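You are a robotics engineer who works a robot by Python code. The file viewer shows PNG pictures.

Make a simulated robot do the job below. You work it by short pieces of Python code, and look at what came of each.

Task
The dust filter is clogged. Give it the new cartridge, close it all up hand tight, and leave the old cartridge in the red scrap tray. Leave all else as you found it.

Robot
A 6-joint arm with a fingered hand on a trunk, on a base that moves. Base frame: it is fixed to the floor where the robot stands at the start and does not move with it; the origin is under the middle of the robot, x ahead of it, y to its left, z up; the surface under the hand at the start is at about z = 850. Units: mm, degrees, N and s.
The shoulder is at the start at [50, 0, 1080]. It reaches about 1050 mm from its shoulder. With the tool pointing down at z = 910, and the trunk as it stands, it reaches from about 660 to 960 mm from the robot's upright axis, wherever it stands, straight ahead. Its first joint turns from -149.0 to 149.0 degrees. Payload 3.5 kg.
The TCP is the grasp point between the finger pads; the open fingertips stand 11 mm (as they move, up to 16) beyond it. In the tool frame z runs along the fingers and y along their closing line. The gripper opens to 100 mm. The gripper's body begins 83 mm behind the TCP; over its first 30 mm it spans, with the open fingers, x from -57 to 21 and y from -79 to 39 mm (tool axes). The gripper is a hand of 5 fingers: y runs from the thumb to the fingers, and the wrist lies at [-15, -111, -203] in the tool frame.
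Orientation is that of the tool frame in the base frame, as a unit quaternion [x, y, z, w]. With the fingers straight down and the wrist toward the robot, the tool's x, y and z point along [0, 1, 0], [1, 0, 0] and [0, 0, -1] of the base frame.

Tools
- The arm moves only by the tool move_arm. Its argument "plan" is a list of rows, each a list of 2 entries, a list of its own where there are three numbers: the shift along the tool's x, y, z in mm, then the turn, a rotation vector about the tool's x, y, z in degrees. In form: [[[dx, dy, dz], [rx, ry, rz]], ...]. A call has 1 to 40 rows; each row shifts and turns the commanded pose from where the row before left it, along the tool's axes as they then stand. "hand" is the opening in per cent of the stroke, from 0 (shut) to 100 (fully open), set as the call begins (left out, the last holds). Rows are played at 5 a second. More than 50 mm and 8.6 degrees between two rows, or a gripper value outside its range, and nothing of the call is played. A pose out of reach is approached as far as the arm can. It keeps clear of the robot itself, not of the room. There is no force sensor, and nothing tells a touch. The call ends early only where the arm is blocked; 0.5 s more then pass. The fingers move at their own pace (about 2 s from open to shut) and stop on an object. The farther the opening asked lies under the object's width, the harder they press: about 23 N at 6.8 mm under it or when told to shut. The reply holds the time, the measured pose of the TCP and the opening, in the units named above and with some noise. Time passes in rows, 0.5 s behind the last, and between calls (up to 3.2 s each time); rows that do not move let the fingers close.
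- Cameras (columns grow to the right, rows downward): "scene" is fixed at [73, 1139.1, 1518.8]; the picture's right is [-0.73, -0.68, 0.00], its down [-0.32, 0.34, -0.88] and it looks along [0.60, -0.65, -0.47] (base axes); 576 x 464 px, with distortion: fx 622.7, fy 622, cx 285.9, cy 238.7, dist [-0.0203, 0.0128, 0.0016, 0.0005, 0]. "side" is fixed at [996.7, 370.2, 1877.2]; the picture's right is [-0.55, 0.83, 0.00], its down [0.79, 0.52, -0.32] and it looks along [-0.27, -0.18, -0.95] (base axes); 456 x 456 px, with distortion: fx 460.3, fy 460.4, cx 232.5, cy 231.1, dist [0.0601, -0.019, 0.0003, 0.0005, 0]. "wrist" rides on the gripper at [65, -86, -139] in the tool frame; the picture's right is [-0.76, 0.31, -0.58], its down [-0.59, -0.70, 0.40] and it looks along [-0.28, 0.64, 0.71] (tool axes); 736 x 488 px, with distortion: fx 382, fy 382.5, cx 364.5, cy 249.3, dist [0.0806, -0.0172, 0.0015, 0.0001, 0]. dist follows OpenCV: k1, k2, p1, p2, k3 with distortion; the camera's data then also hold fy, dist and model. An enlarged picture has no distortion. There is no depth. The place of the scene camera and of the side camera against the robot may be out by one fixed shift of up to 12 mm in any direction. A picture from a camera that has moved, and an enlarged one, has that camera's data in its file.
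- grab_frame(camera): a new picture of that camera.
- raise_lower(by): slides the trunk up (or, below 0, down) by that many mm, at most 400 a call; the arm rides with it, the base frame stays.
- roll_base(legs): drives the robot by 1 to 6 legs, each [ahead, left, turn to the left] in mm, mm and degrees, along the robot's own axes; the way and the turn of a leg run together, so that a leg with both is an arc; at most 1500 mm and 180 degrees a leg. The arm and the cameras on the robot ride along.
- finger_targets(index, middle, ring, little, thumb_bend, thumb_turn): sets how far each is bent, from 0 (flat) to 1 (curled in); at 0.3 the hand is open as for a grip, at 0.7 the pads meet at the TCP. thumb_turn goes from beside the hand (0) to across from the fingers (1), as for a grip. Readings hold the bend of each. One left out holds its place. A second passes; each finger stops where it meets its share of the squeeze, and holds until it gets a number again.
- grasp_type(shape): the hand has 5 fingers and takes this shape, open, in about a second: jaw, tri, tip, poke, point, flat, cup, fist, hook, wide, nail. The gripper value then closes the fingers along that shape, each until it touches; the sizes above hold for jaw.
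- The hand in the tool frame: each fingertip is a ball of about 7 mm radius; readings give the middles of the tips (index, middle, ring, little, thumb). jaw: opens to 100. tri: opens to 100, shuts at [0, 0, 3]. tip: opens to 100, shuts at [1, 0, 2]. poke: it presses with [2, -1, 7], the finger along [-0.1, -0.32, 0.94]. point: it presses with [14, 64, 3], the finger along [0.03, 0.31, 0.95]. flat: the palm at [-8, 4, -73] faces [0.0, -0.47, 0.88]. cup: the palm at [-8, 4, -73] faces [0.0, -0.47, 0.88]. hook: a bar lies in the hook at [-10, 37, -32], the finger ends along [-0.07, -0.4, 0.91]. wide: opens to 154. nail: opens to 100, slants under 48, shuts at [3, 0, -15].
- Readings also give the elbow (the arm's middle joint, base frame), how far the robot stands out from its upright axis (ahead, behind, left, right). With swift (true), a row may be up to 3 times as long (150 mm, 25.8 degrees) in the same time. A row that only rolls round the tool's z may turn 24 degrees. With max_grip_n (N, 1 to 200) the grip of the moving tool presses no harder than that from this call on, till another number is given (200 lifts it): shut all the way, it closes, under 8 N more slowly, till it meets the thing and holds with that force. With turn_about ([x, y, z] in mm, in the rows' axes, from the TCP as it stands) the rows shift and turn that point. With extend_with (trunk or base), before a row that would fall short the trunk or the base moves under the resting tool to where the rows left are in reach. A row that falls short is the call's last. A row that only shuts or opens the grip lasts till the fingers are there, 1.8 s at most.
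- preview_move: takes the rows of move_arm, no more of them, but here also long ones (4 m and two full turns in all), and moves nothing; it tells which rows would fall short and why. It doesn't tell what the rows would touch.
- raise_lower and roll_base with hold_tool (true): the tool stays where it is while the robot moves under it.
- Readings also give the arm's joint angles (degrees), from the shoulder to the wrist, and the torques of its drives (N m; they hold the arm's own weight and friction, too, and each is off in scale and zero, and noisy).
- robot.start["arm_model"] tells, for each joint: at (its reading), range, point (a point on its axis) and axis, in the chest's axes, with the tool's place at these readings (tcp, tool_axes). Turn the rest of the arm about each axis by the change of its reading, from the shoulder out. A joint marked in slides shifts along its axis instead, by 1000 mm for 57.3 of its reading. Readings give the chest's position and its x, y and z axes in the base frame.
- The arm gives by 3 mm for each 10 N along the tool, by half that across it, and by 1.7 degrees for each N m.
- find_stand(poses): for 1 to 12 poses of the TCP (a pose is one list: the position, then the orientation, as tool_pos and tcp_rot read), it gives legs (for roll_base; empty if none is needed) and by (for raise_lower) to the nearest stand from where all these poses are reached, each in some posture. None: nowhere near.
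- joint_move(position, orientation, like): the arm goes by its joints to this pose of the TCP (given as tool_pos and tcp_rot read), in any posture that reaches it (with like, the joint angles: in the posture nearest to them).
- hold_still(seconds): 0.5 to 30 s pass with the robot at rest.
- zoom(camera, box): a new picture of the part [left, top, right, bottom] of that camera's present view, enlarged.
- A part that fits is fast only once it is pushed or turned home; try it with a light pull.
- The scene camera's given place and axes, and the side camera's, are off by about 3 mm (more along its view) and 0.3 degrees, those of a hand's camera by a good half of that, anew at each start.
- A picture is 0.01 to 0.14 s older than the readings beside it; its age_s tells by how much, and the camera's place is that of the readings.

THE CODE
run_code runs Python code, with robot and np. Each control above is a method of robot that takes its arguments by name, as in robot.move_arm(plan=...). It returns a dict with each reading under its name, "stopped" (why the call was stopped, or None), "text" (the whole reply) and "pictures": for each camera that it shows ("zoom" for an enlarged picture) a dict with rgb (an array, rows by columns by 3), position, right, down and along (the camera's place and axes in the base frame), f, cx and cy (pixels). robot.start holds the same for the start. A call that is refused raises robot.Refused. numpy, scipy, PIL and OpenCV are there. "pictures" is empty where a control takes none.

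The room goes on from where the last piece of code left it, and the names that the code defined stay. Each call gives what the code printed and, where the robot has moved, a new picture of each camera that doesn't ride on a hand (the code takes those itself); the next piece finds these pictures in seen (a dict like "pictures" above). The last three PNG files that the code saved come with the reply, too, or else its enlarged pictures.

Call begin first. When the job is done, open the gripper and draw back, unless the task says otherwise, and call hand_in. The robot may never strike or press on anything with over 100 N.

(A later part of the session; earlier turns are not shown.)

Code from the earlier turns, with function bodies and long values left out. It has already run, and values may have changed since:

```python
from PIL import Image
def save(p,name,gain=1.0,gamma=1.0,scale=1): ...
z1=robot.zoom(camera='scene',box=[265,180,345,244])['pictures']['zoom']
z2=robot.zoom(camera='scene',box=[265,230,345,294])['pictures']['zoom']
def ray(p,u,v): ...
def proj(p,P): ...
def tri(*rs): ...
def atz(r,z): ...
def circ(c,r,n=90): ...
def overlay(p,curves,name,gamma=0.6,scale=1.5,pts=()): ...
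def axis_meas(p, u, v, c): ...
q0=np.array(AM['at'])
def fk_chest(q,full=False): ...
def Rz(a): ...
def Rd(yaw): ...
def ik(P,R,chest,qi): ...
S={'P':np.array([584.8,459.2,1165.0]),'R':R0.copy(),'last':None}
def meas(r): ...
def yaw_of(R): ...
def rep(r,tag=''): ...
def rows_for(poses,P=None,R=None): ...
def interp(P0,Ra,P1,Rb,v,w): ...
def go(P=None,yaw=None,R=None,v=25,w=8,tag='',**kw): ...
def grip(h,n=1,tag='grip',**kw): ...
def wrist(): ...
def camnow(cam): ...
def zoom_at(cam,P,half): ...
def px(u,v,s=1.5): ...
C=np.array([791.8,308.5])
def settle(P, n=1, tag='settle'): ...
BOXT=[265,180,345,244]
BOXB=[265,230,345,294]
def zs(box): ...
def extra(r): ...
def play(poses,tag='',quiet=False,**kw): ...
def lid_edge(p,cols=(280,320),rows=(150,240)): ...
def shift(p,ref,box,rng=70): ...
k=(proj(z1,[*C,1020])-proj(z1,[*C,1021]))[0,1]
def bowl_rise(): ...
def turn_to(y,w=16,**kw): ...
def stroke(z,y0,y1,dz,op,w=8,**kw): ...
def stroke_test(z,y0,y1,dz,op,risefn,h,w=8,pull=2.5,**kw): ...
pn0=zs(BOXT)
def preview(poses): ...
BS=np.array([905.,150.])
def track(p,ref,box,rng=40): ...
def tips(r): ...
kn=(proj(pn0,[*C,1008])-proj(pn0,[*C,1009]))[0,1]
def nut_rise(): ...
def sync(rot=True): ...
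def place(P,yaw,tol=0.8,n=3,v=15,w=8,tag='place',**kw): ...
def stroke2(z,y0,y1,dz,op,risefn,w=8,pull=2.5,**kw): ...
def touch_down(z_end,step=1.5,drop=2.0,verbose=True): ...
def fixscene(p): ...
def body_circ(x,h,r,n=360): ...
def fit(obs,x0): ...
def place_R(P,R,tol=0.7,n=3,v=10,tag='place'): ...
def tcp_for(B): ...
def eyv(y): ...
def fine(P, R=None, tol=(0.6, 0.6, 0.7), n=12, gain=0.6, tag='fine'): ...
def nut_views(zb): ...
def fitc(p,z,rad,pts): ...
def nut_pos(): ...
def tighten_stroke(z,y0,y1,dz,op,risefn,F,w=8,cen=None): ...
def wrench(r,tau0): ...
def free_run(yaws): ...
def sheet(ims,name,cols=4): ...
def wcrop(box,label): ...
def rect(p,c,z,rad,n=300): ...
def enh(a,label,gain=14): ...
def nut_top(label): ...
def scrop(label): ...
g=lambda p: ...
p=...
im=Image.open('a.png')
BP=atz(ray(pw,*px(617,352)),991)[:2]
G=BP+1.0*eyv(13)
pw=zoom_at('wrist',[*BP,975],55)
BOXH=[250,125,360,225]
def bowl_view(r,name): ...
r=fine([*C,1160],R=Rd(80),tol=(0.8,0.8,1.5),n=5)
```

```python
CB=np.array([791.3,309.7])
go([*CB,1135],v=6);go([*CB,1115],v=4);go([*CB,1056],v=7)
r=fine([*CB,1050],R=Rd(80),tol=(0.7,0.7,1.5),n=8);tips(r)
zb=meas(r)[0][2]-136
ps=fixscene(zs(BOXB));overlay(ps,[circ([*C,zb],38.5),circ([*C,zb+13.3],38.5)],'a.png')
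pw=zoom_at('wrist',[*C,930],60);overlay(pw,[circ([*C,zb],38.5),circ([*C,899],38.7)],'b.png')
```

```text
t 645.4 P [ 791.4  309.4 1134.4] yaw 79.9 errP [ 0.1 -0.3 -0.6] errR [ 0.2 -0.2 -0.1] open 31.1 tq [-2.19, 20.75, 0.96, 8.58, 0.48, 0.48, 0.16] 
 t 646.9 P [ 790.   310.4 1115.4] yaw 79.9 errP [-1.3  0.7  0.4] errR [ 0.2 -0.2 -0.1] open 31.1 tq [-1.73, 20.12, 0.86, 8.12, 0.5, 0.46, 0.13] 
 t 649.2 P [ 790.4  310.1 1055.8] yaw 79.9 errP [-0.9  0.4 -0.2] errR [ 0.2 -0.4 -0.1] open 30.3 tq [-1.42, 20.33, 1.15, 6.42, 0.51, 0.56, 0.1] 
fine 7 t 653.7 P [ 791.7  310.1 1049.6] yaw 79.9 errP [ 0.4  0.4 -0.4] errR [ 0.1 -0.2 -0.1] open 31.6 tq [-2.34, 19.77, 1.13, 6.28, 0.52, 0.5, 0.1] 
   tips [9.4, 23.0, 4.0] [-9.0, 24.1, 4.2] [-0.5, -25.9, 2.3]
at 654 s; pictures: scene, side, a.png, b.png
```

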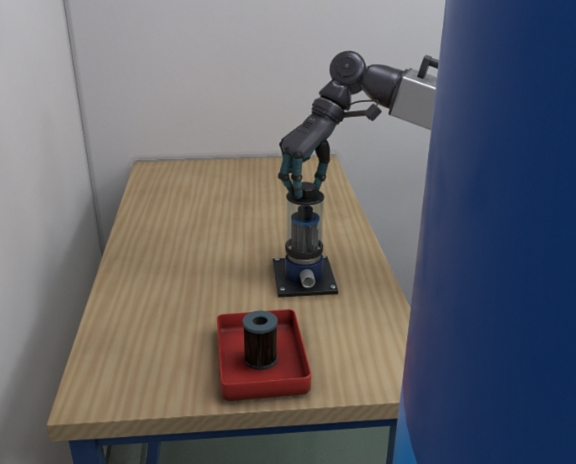

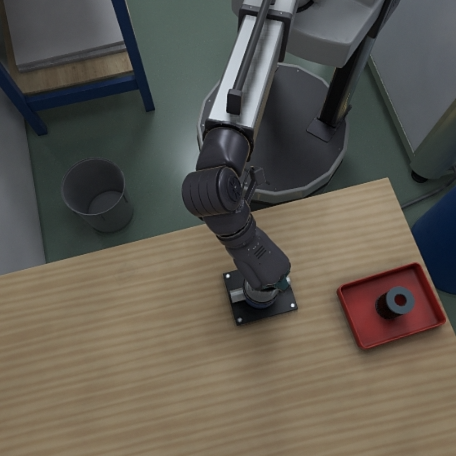

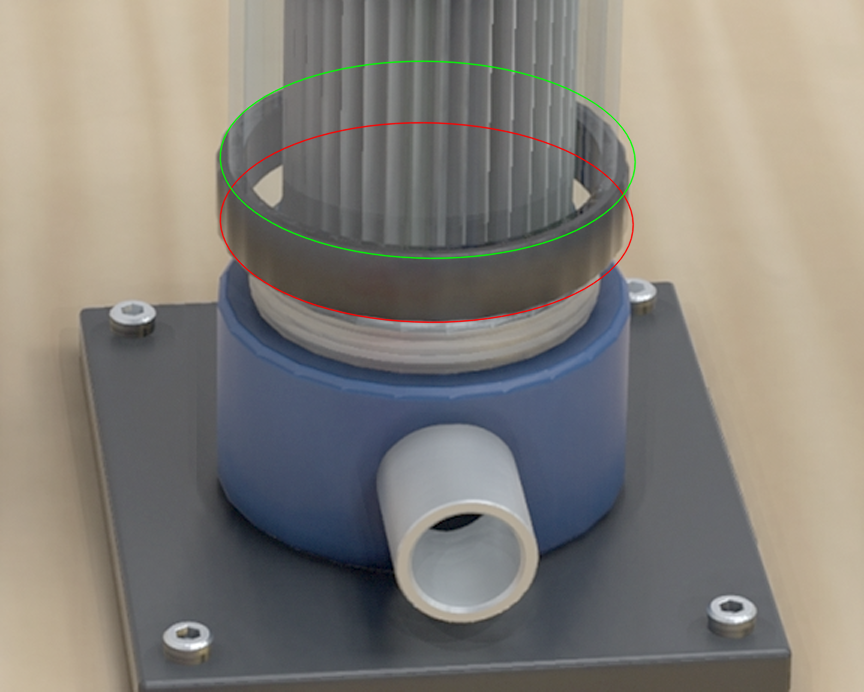

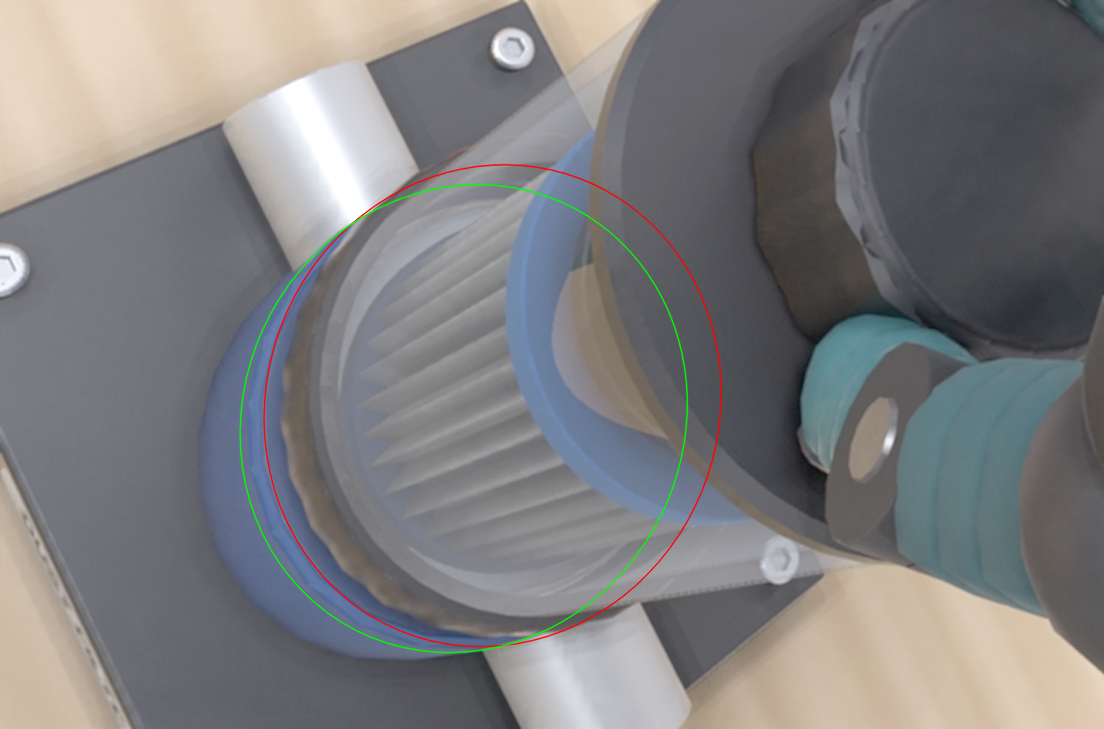

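```python
refb=zs(BOXB)
def ring_pos():
    p=zs(BOXB);dl=track(p,z2,(135,135,175,200),rng=60);dr=track(p,z2,(395,135,430,180),rng=60)
    return p
go(S['P']+[-0.6,-0.6,0])
for i in range(9):
    r=go(S['P']-[0,0,1.5]);h,p=bowl_rise()
    if r['joint torques'][1]<17.8: break
tips(r)
ps=fixscene(zs(BOXB));overlay(ps,[circ([*C,905],38.5),circ([*C,905+13.3],38.5)],'a.png')
save(p,'b.png',gamma=0.55,scale=1.5)
```

```text
t 654.2 P [ 790.8  308.9 1050.2] yaw 79.9 errP [ 0.1 -0.2  0.2] errR [ 0.2 -0.4 -0.1] open 31.6 tq [-1.64, 20.1, 0.5, 6.58, 0.51, 0.38, 0.12] 
 t 654.8 P [ 790.6  308.  1048. ] yaw 79.9 errP [-0.1 -1.1 -0.5] errR [ 0.2 -0.2 -0.1] open 31.6 tq [-1.49, 19.9, 1.0, 5.77, 0.59, 0.5, 0.11] 
bowl rise 12.99 mm (dx 8, score 0.91)
 t 655.2 P [ 792.   309.1 1048.1] yaw 79.9 errP [1.3 0.  1.1] errR [ 0.1 -0.2 -0.1] open 31.6 tq [-1.95, 19.93, 0.94, 6.35, 0.54, 0.45, 0.1] 
bowl rise 11.76 mm (dx 4, score 0.92)
 t 655.6 P [ 791.5  308.8 1046.6] yaw 79.9 errP [ 0.8 -0.3  1.1] errR [ 0.1 -0.2 -0.1] open 31.6 tq [-1.8, 19.93, 0.85, 6.14, 0.54, 0.48, 0.1] 
bowl rise 10.63 mm (dx 1, score 0.93)
 t 656.1 P [ 791.6  308.7 1044.8] yaw 79.9 errP [ 0.9 -0.4  0.8] errR [ 0.2 -0.2 -0.1] open 31.6 tq [-1.84, 20.4, 1.01, 6.53, 0.58, 0.49, 0.09] 
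bowl rise 8.54 mm (dx 2, score 0.94)
 t 656.9 P [ 791.3  309.7 1042. ] yaw 79.9 errP [ 0.6  0.6 -0.5] errR [ 0.1 -0.2 -0.1] open 31.7 tq [-0.79, 20.18, 0.79, 5.19, 0.31, 0.37, 0.07] 
bowl rise 6.14 mm (dx 1, score 0.95)
 t 657.3 P [ 791.3  309.8 1041.8] yaw 79.8 errP [0.6 0.7 0.8] errR [ 0.3 -0.1 -0.2] open 31.7 tq [-1.98, 18.54, 1.13, 6.02, 0.21, 0.6, 0.02] 
bowl rise 6.15 mm (dx 1, score 0.95)
 t 657.8 P [ 791.1  309.8 1041.6] yaw 79.8 errP [0.4 0.7 2.1] errR [ 0.3 -0.3 -0.2] open 31.8 tq [-2.52, 16.31, 0.55, 5.24, -0.02, 0.34, 0.09] 
bowl rise 6.14 mm (dx 1, score 0.95)
   tips [9.4, 23.0, 4.0] [-9.0, 24.1, 4.2] [-0.8, -24.7, 3.4]
at 658 s; pictures: scene, side, a.png, b.png
```

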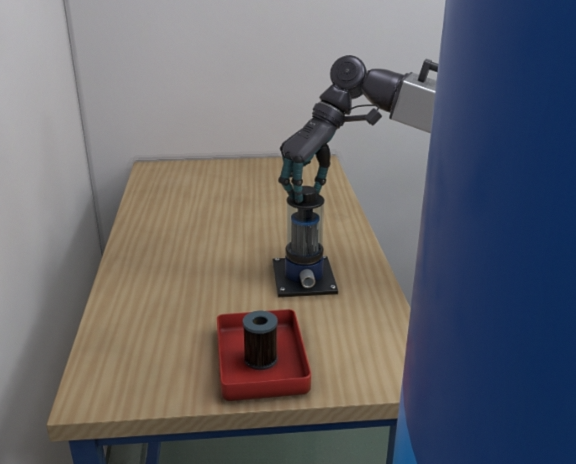

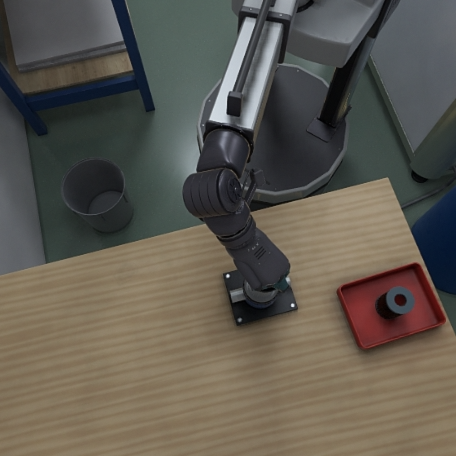

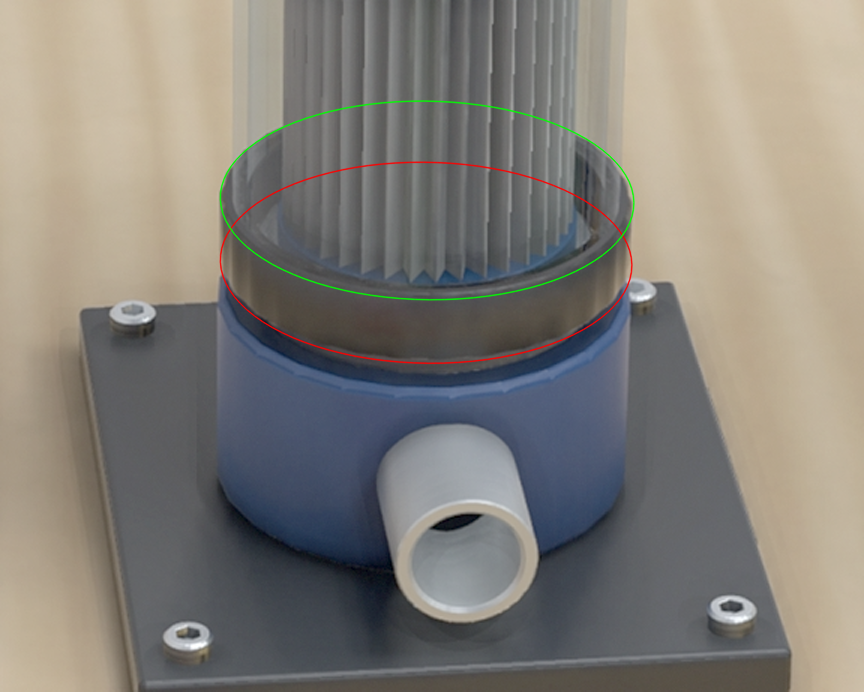

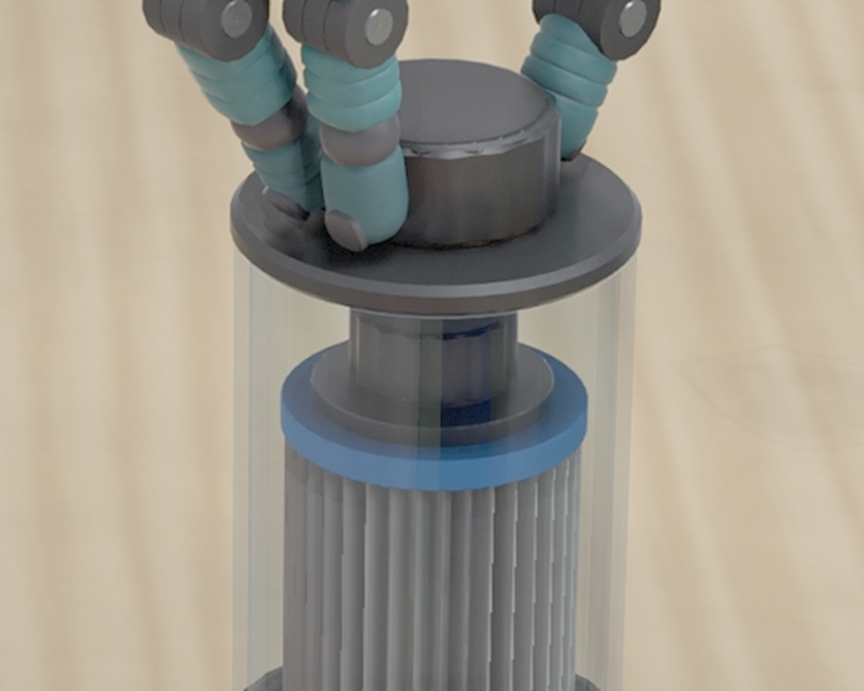

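```python
h,p=bowl_rise()
r=go(S['P']-[0,0,0.3],yaw=-52,w=6);tips(r)
grip(66,n=2);go(S['P']+[0,0,2],quiet=True);turn_to(80)
h2,p=bowl_rise();d=h-h2;h=h2
if d>0.8:
    for i in range(4):
        h2,p=tighten_stroke(1035.5+h,80,-52,1.1,66,bowl_rise,18)
        d=h-h2;h=h2
        if d<0.8 or h<1.15: break
save(zs(BOXB),'a.png',gamma=0.55,scale=1.5)
```

```text
bowl rise 6.14 mm (dx 1, score 0.95)
 t 662.6 P [ 790.4  308.9 1039.9] yaw -52.2 errP [-0.3 -0.2  0.7] errR [ 0.1 -0.3 -0.2] open 31.7 tq [-1.15, 18.52, 0.48, 1.53, -1.31, -0.87, 0.01] 
   tips [9.4, 23.0, 4.0] [-9.0, 24.1, 4.2] [0.2, -25.1, 3.1]
grip t 664.5 P [ 790.8  309.4 1039.9] yaw -51.9 errP [0.1 0.3 0.7] errR [ 0.1 -0.1  0.1] open 68.8 tq [-1.77, 19.03, 1.04, 4.95, -1.05, 0.13, 0.07] 
 t 667.3 P [ 791.2  309.4 1040.7] yaw 79.9 errP [ 0.5  0.3 -0.5] errR [ 0.2 -0.  -0.1] open 68.8 tq [-1.79, 18.4, 0.96, 5.25, 0.44, 0.25, 0.13] 
bowl rise 4.98 mm (dx 0, score 0.96)
at t 668.9 P [ 794.   308.  1040.1] yaw 80.0 errP [ 2.2  -0.5  -0.38] errR [-0.  -0.1  0. ] open 68.8 tq [-1.95, 18.52, 1.11, 5.5, 0.43, 0.39, 0.11] 
grip t 671.6 P [ 793.8  308.4 1039.9] yaw 80.0 errP [ 2.   -0.1  -0.58] errR [-0.  -0.1  0. ] open 32.9 tq [-0.56, 19.42, 0.73, 5.48, 0.09, 0.4, 0.02] 
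turned t 675.5 P [ 791.4  307.5 1039.3] yaw -52.1 errP [-0.4  -1.   -0.08] errR [-0.2 -0.2 -0.1] open 30.9 tq [1.4, 19.93, 0.92, 5.68, -2.11, 0.18, 0.1] 
   tips [10.0, 22.9, 4.0] [-8.9, 22.3, 3.1] [-0.6, -24.9, 2.9]
bowl rise 3.83 mm (dx -1, score 0.97)
at t 681.3 P [ 791.7  307.7 1039.1] yaw 80.0 errP [-0.1  -0.8  -0.23] errR [ 0.6 -0.   0. ] open 67.9 tq [-1.95, 18.53, 1.14, 5.81, 0.46, 0.38, 0.09] 
grip t 684.2 P [ 791.6  307.9 1038.9] yaw 80.0 errP [-0.2  -0.6  -0.43] errR [ 0.5 -0.   0. ] open 34.2 tq [-1.23, 19.18, 0.72, 6.32, 0.26, 0.58, 0.09] 
turned t 688.0 P [ 791.9  308.8 1037.7] yaw -52.1 errP [ 0.1   0.3  -0.53] errR [ 0.4 -0.7 -0.1] open 33.1 tq [1.88, 19.17, 0.79, 2.09, -2.18, -0.63, 0.1] 
   tips [9.0, 24.1, 3.5] [-9.2, 24.1, 4.4] [-0.1, -26.6, 2.9]
bowl rise 2.66 mm (dx -2, score 0.97)
at t 693.6 P [ 792.7  308.7 1038.4] yaw 79.9 errP [0.9  0.2  0.24] errR [ 0.   0.2 -0.1] open 65.8 tq [-1.58, 19.05, 0.67, 5.33, 0.35, 0.42, 0.18] 
grip t 696.5 P [ 792.9  308.9 1038.3] yaw 80.0 errP [1.1  0.4  0.14] errR [0.1 0.2 0. ] open 32.0 tq [-1.57, 19.36, 1.27, 4.48, 0.36, 0.19, 0.16] 
turned t 700.3 P [ 793.1  309.1 1036.2] yaw -51.9 errP [ 1.3   0.6  -0.86] errR [0.2 0.1 0.1] open 31.9 tq [-2.06, 19.85, 0.66, 7.05, -1.29, 0.76, 0.22] 
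   tips [8.3, 24.1, 3.3] [-10.0, 23.2, 3.9] [-1.3, -25.9, 2.9]
bowl rise 1.51 mm (dx -3, score 0.96)
at t 705.3 P [ 790.9  308.5 1036.1] yaw 80.0 errP [-0.9   0.   -0.91] errR [-0.3  0.1  0. ] open 66.5 tq [-2.04, 19.3, 0.96, 5.71, 0.33, 0.31, 0.1] 
grip t 707.8 P [ 790.1  309.3 1037.1] yaw 79.9 errP [-1.7   0.8   0.09] errR [-0.3  0.1 -0.1] open 32.3 tq [0.23, 18.7, 0.64, 4.96, -0.11, 0.43, 0.03] 
turned t 711.6 P [ 791.7  309.1 1034.4] yaw -52.1 errP [-0.1   0.6  -1.51] errR [ 0.1 -0.3 -0.1] open 31.8 tq [-0.45, 17.76, 0.82, -0.64, -1.37, -1.27, -0.01] 
   tips [9.6, 23.3, 3.8] [-9.3, 23.6, 4.4] [0.7, -25.9, 2.8]
bowl rise 0.53 mm (dx 0, score 0.97)
at 716 s; pictures: scene, side, a.png
```

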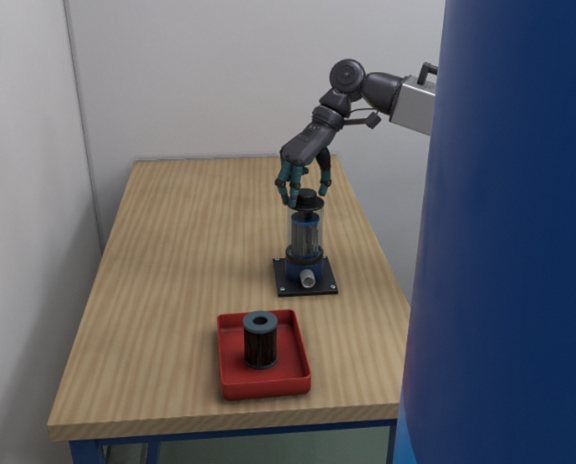

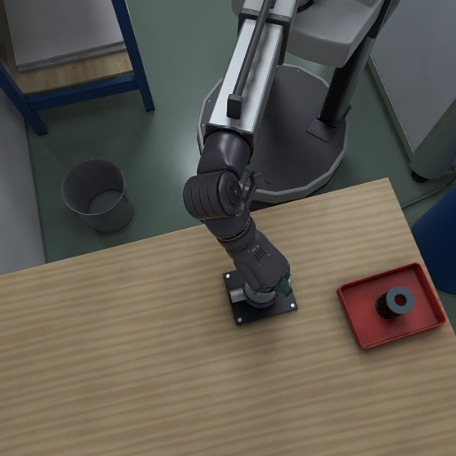

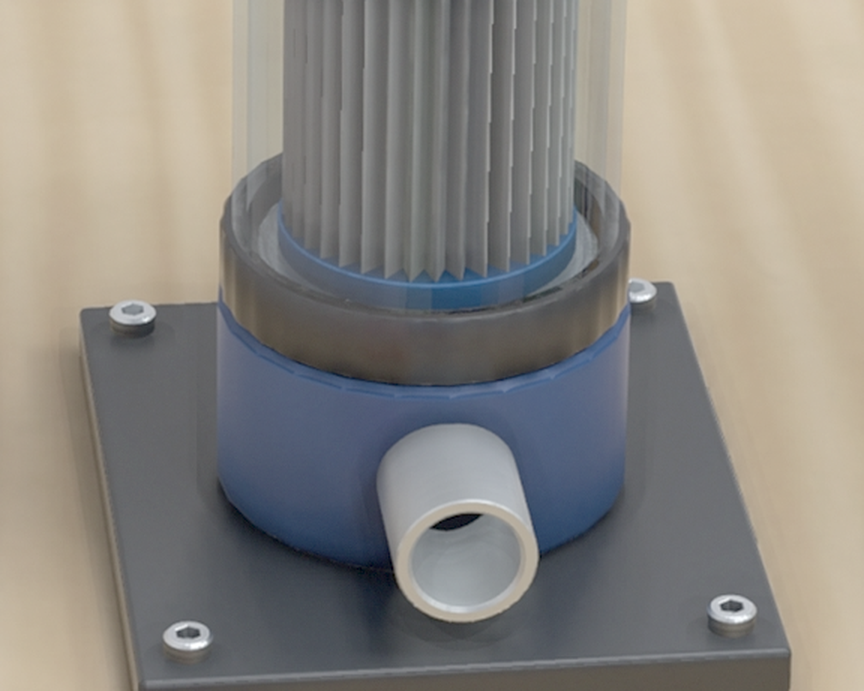

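```python
def ring_h():
    p=zs(BOXB);t=track(p,z2,(225,200,370,228),rng=12);return -t[1]/3.1,t[2]
yaws=list(range(80,-49,-8))
place([*C,1035.5],80,tol=1.0,n=2)
T1=free_run(yaws);turn_to(80)
fine([*C,1035.3],R=Rd(80),tol=(0.8,1,0.8),n=5)
r=grip(0,n=3,max_grip_n=200);tips(r)
u,v=proj(wrist(),[*C,1033])[0];WB=[int(u-90),int(v-60),int(u+90),int(v+60)]
ims=[]
for y in yaws:
    r=go(yaw=y,w=4,quiet=True);W=wrench(r,T1[y]);print(y,'yaw %.1f'%yaw_of(meas(r)[1]),'F',W[:3].round(1),'Mz %.2f'%W[5],r['opening'],r['fingertips'][4],'ring %.2f %.2f'%ring_h(),'lid',np.round(track(zs(BOXT),z1,(330,195,410,228),rng=8)/[3.7,-k,1],2))
    ims.append(wcrop(WB,str(y)))
    if abs(W[5])>0.75 or np.linalg.norm(W[:3])>20: break
sheet(ims,'a.png')
```

```text
place t 716.8 P [ 791.9  309.8 1037.4] yaw 80.0 errP [0.1 1.3 1.9] errR [-0.2  0.2  0. ] open 67.8 tq [-1.95, 18.79, 0.97, 4.53, 0.31, 0.31, 0.12] 
 t 737.1 P [ 793.   310.  1038.1] yaw 80.0 errP [1.2 1.5 2.6] errR [-0.4 -0.3  0. ] open 67.9 tq [-1.77, 18.45, 1.21, 5.16, 0.4, 0.26, 0.1] 
fine 1 t 738.1 P [ 791.7  308.3 1035.4] yaw 79.8 errP [-0.1 -0.2  0.1] errR [-0.4 -0.2 -0.2] open 67.9 tq [-1.7, 18.63, 0.79, 4.8, 0.37, 0.37, 0.12] 
grip t 741.0 P [ 791.9  308.6 1035.4] yaw 79.8 errP [0.1 0.1 0.1] errR [-0.2 -0.2 -0.2] open 28.4 tq [-1.18, 19.05, 1.01, 4.08, 0.11, 0.08, 0.04] 
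   tips [9.9, 22.8, 4.3] [-7.7, 23.7, 3.7] [0.7, -24.7, 3.5]
80 yaw 79.8 F [-0.2 -1.9  0.2] Mz 0.03 29.1 [-0.1, -25.9, 2.3] ring 0.68 0.80 lid [0.09 0.55 0.94]
72 yaw 72.2 F [-1.4 -3.   2.1] Mz -0.17 29.8 [-0.8, -25.2, 3.3] ring 0.65 0.84 lid [0.22 0.58 0.93]
64 yaw 63.9 F [-1.  -2.7  1.2] Mz -0.17 29.2 [0.7, -25.5, 2.8] ring 0.58 0.79 lid [-0.32  0.32  0.92]
56 yaw 55.9 F [-1.7 -2.3  0.5] Mz -0.06 29.5 [0.7, -25.5, 2.8] ring 0.41 0.79 lid [-0.17  0.26  0.9 ]
48 yaw 47.8 F [-3.5 -3.4  0.5] Mz -0.18 29.2 [1.1, -25.2, 2.0] ring 0.33 0.82 lid [0.01 0.27 0.9 ]
40 yaw 40.3 F [-0.9 -2.1  0.9] Mz -0.14 29.4 [1.8, -25.0, 3.2] ring 0.34 0.84 lid [-0.54  0.02  0.87]
32 yaw 32.1 F [ 0.5 -4.7  2.4] Mz -0.17 29.2 [-0.6, -24.9, 2.9] ring 0.28 0.80 lid [-0.47 -0.    0.86]
24 yaw 24.2 F [ 1.6 -5.7  2.6] Mz -0.21 29.5 [-0.7, -24.8, 3.0] ring 0.29 0.85 lid [-0.38  0.06  0.86]
16 yaw 16.7 F [-0.3 -4.8  1.6] Mz -0.47 29.0 [-0.7, -24.8, 3.0] ring 0.05 0.89 lid [-0.21 -0.01  0.88]
8 yaw 8.8 F [ 0.5 -3.4  3.4] Mz -0.38 29.0 [-0.7, -24.8, 3.0] ring 0.03 0.90 lid [-0.02  0.01  0.89]
0 yaw 1.3 F [ 0.2 -7.3  3.1] Mz -0.59 28.2 [-4.7, -25.6, 2.9] ring 0.03 0.90 lid [ 0.02 -0.    0.91]
-8 yaw -6.7 F [0.3 1.5 1.7] Mz -0.68 27.1 [-2.8, -24.1, 2.5] ring 0.03 0.91 lid [ 0.03 -0.01  0.91]
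-16 yaw -15.0 F [-2.4  3.4  2. ] Mz -0.82 26.1 [-5.9, -25.3, 2.7] ring 0.03 0.91 lid [ 0.07 -0.03  0.92]
at 751 s; pictures: scene, side, a.png
```

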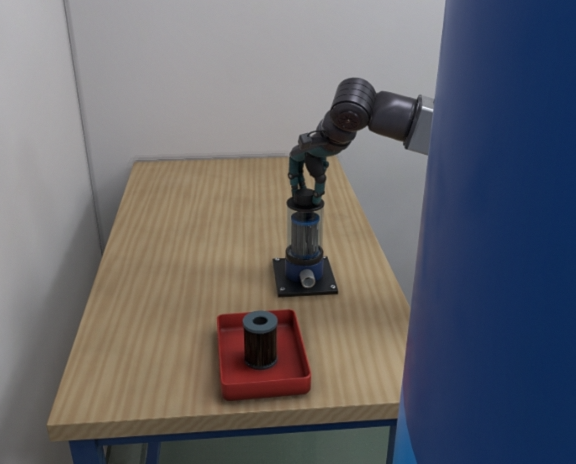

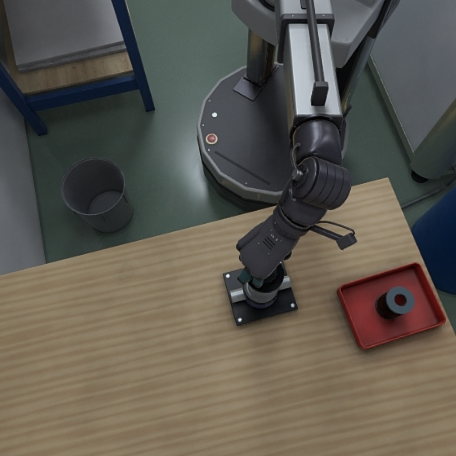

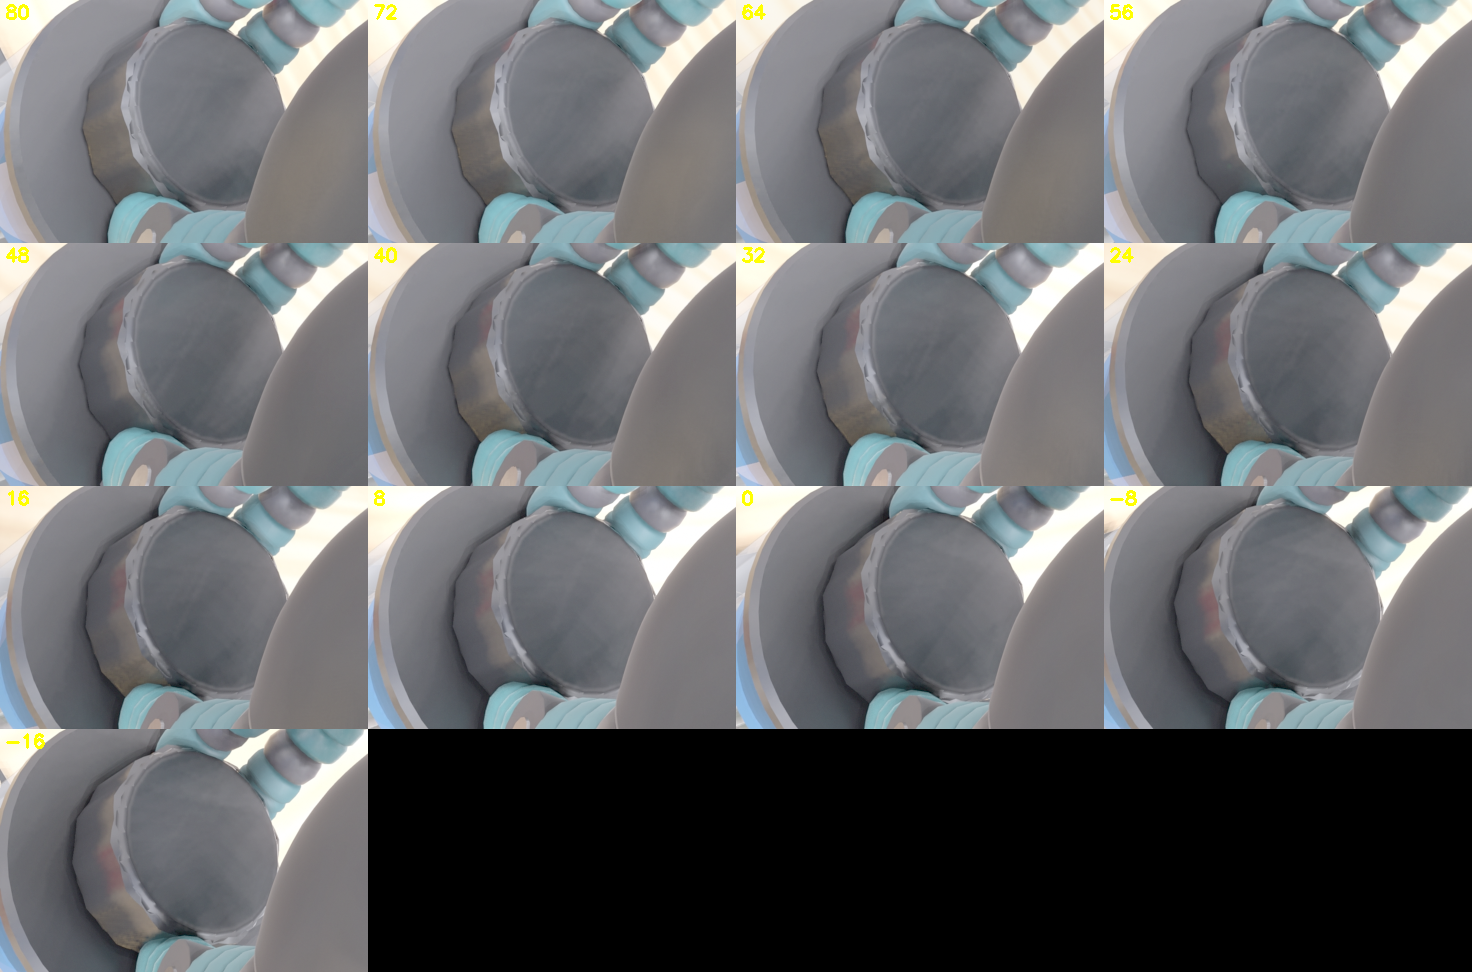

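```python
grip(70,n=3);go(S['P']+[0,0,60],v=10);grip(100,n=2,quiet=True)
go([740,250,1180],yaw=20,v=25)
def wl(yaw,chest,tq,free):
    q,e=ik(np.array([*C,1006.]),Rd(yaw),np.array(chest),q0);return wrench({'joint angles':q,'joint torques':tq},free).round(2)
c0=[-0.5,1,1081];c1=[65.6,-44.7,1080]
for y,tq,f6 in ((-54.8,[-3.18,19.29,.94,2.66,-.61,-.2,.11],.1),(-50.4,[-2.85,19.43,.87,3.82,-.63,.35,.04],.15),(-45.6,[-3.49,19.76,.84,5.2,-.49,.56,.13],.2),(-40.4,[-4.92,19.28,.77,5.64,-.05,.46,.08],.27),(-30.5,[-3.2,19.42,1.03,5.22,-.43,.76,.14],.4)):
    print('undo',y,wl(y,c0,tq,[-1.8,20.0,.85,3.9,-1.06,f6,.1]))
for y,tq,f6 in ((-31.2,[1.4,19.5,.78,.62,-1.89,-.53,.23],.38),(-37.3,[1.47,18.34,1.27,1.12,-1.93,-.75,.26],.3),(-43,[1.61,19.02,.69,1.23,-2.03,-.33,.38],.22),(-49.4,[2.41,18.8,.7,-1,-1.95,-1.18,.31],.12)):
    print('tighten',y,wl(y,c1,tq,[-1.8,19.2,.85,3.9,-1.05,f6,.1]))
pT=zs(BOXT);pBt=zs(BOXB);bowl_rise()
print('nut through bowl vs start',track(pT,z1,(245,250,340,285),rng=6))
sheet([g(z1),g(pT),g(z2),g(pBt)],'a.png',cols=2)
save(zs([190,160,420,410]),'b.png',gamma=0.8,scale=1.5)
```

```text
grip t 752.9 P [ 791.8  307.5 1036.1] yaw -16.3 errP [ 0.  -1.   0.8] errR [-0.5  0.1 -0.3] open 72.2 tq [-2.02, 18.32, 0.77, 5.48, -0.88, 0.51, 0.09] 
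 t 754.6 P [ 790.4  307.1 1095.9] yaw -16.3 errP [-1.4 -1.4  0.6] errR [-0.5  0.2 -0.3] open 72.2 tq [-1.99, 18.23, 0.71, 7.87, -0.9, 0.52, 0.09] 
 t 757.2 P [ 740.8  251.2 1180.5] yaw 20.1 errP [0.8 1.2 0.5] errR [-0.3 -0.2  0.1] open 99.3 tq [-1.98, 16.21, 0.59, 11.86, -0.3, 0.67, 0.2] 
undo -54.8 [-1.81  1.21 -0.79 -0.   -0.   -0.08]
undo -50.4 [ 0.07  1.45 -0.88  0.03  0.02  0.1 ]
undo -45.6 [ 0.38  2.54 -0.55  0.04  0.02  0.03]
undo -40.4 [-1.24  3.76 -1.07  0.04  0.02  0.06]
undo -30.5 [ 0.63  2.37 -1.05  0.07  0.03  0.06]
tighten -31.2 [-0.85 -4.64  0.66  0.02  0.01 -0.31]
tighten -37.3 [-0.82 -4.93 -0.66 -0.04 -0.03 -0.37]
tighten -43 [ 1.14 -4.04  0.01 -0.04 -0.02 -0.39]
tighten -49.4 [-1.39 -6.13 -0.23  0.05  0.03 -0.42]
bowl rise 0.04 mm (dx 0, score 0.97)
nut through bowl vs start [0.63 0.19 0.97]
at 757 s; pictures: scene, side, a.png, b.png
```

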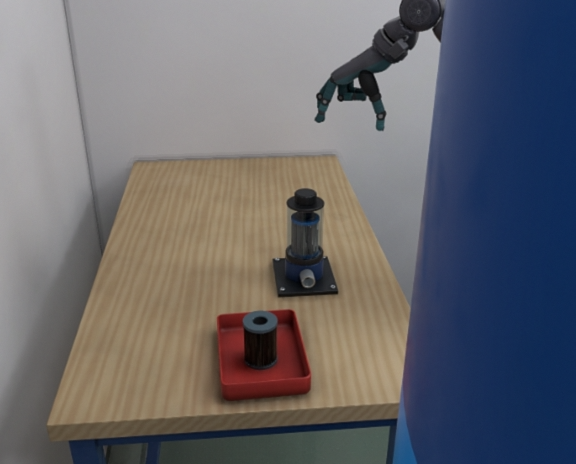

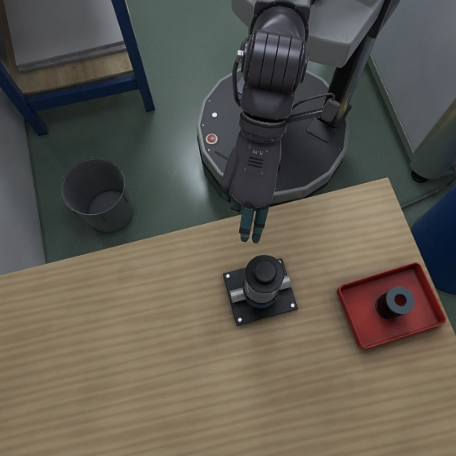

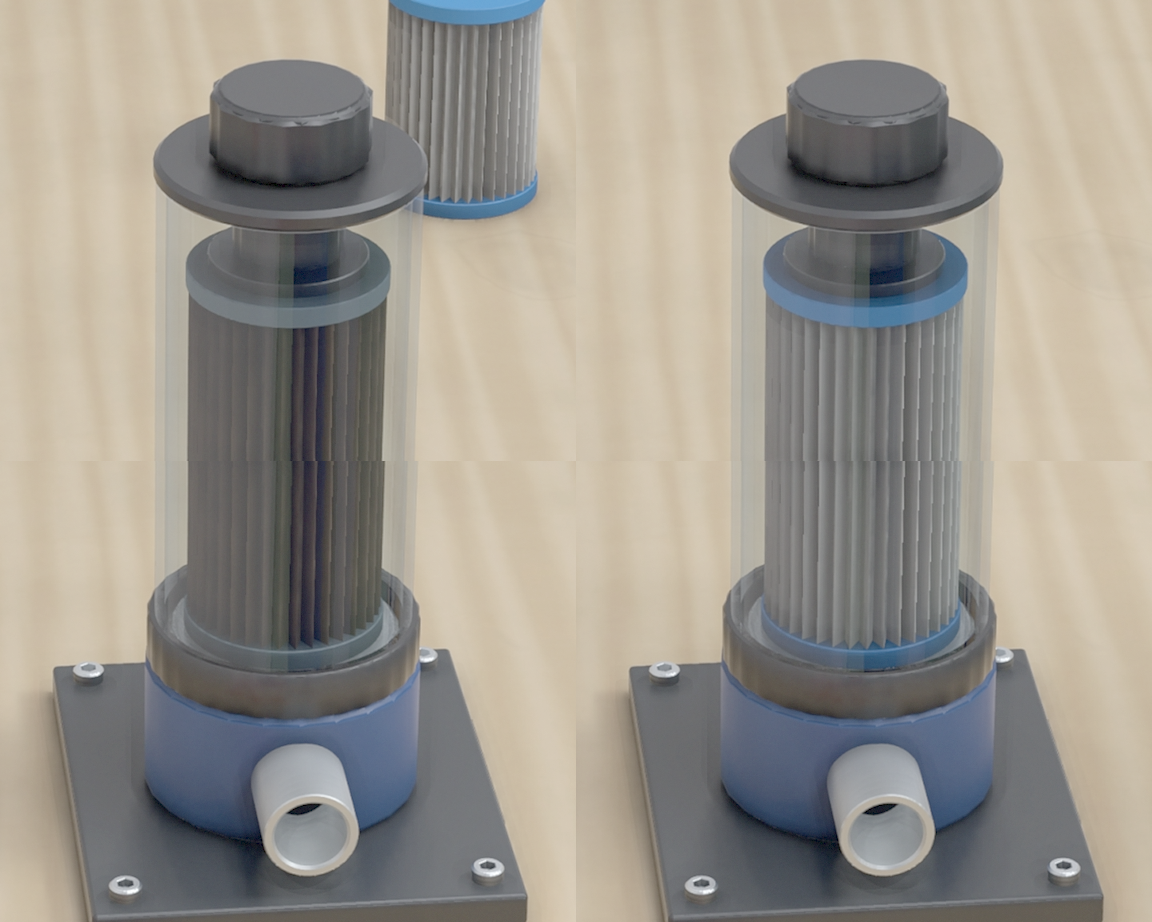

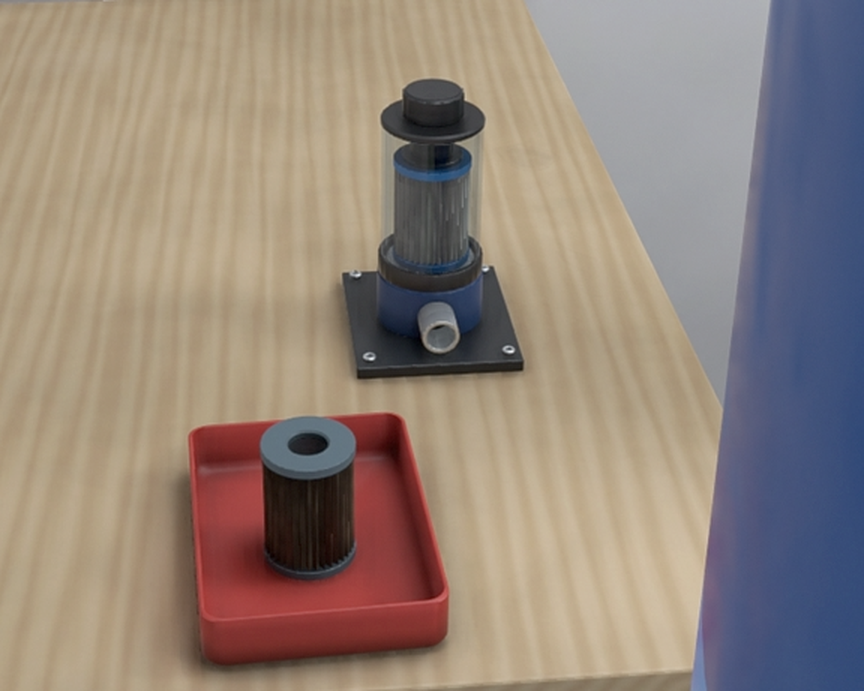

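```python
go([690,215,1060],yaw=50,v=25)
p=zoom_at('wrist',[750,263,855],70);save(p,'a.png',gamma=0.7,scale=1.5)
go([690,215,1180],yaw=25,v=25)
r=robot.hold_still(seconds=2);rep(r);bowl_rise();None
```

```text
t 758.7 P [ 687.9  212.9 1062.2] yaw 50.1 errP [-2.1 -2.1  2.2] errR [-0.2 -0.2  0.1] open 99.3 tq [-1.64, 15.18, 1.01, 8.3, 0.08, 0.55, 0.14] 
 t 760.2 P [ 689.2  214.7 1179.8] yaw 25.1 errP [-0.8 -0.3 -0.2] errR [-0.3  0.2  0.1] open 99.3 tq [-1.74, 14.09, 1.09, 12.94, -0.26, 0.83, 0.11] 
 t 762.2 P [ 689.2  214.6 1179.5] yaw 25.2 errP [-0.8 -0.4 -0.5] errR [-0.4  0.1  0.2] open 99.3 tq [-1.93, 14.38, 1.0, 13.04, -0.29, 0.77, 0.07] 
bowl rise 0.04 mm (dx 0, score 0.97)
at 762 s; pictures: scene, side, a.png
```

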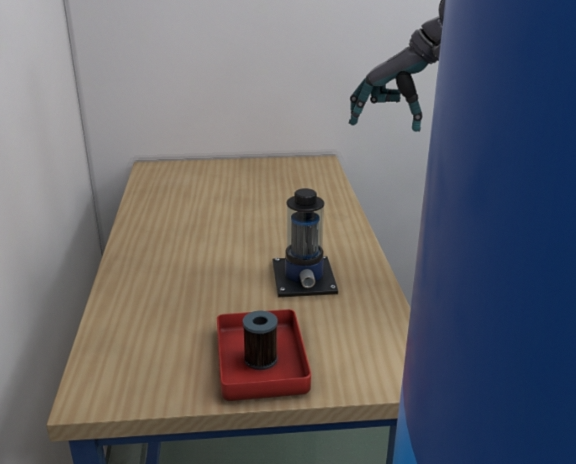

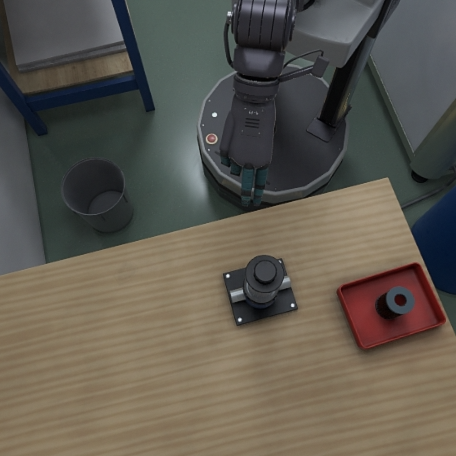

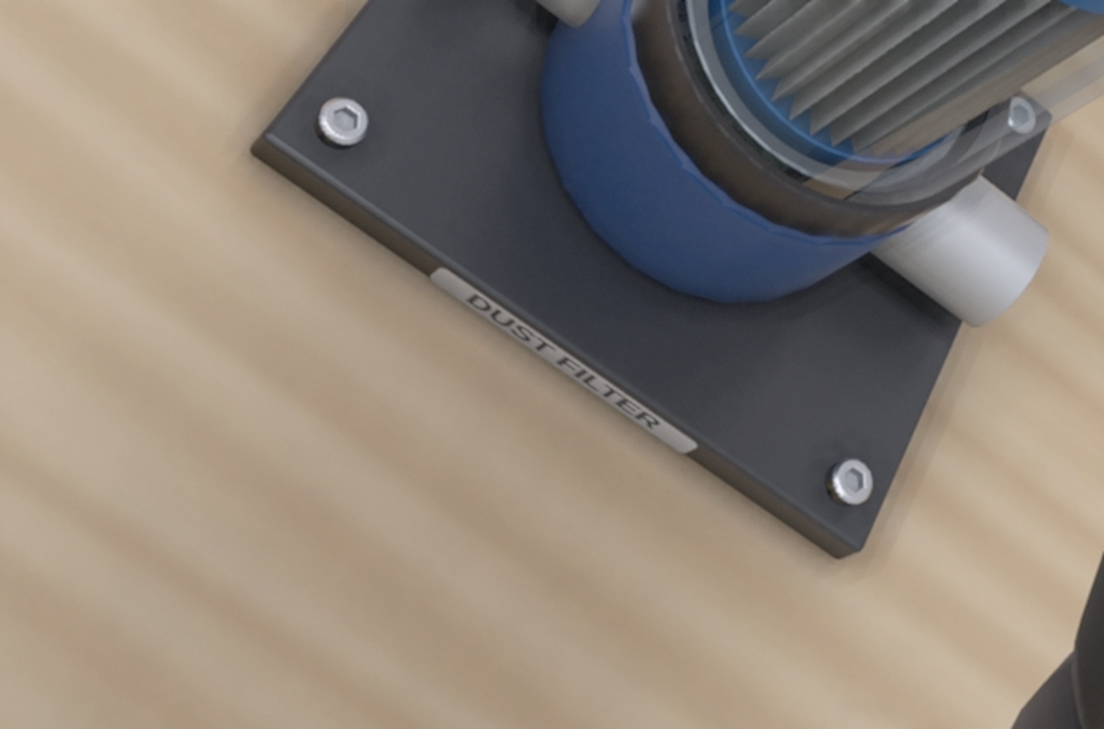

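Request:
hand_in()

```text
Handed in.
```

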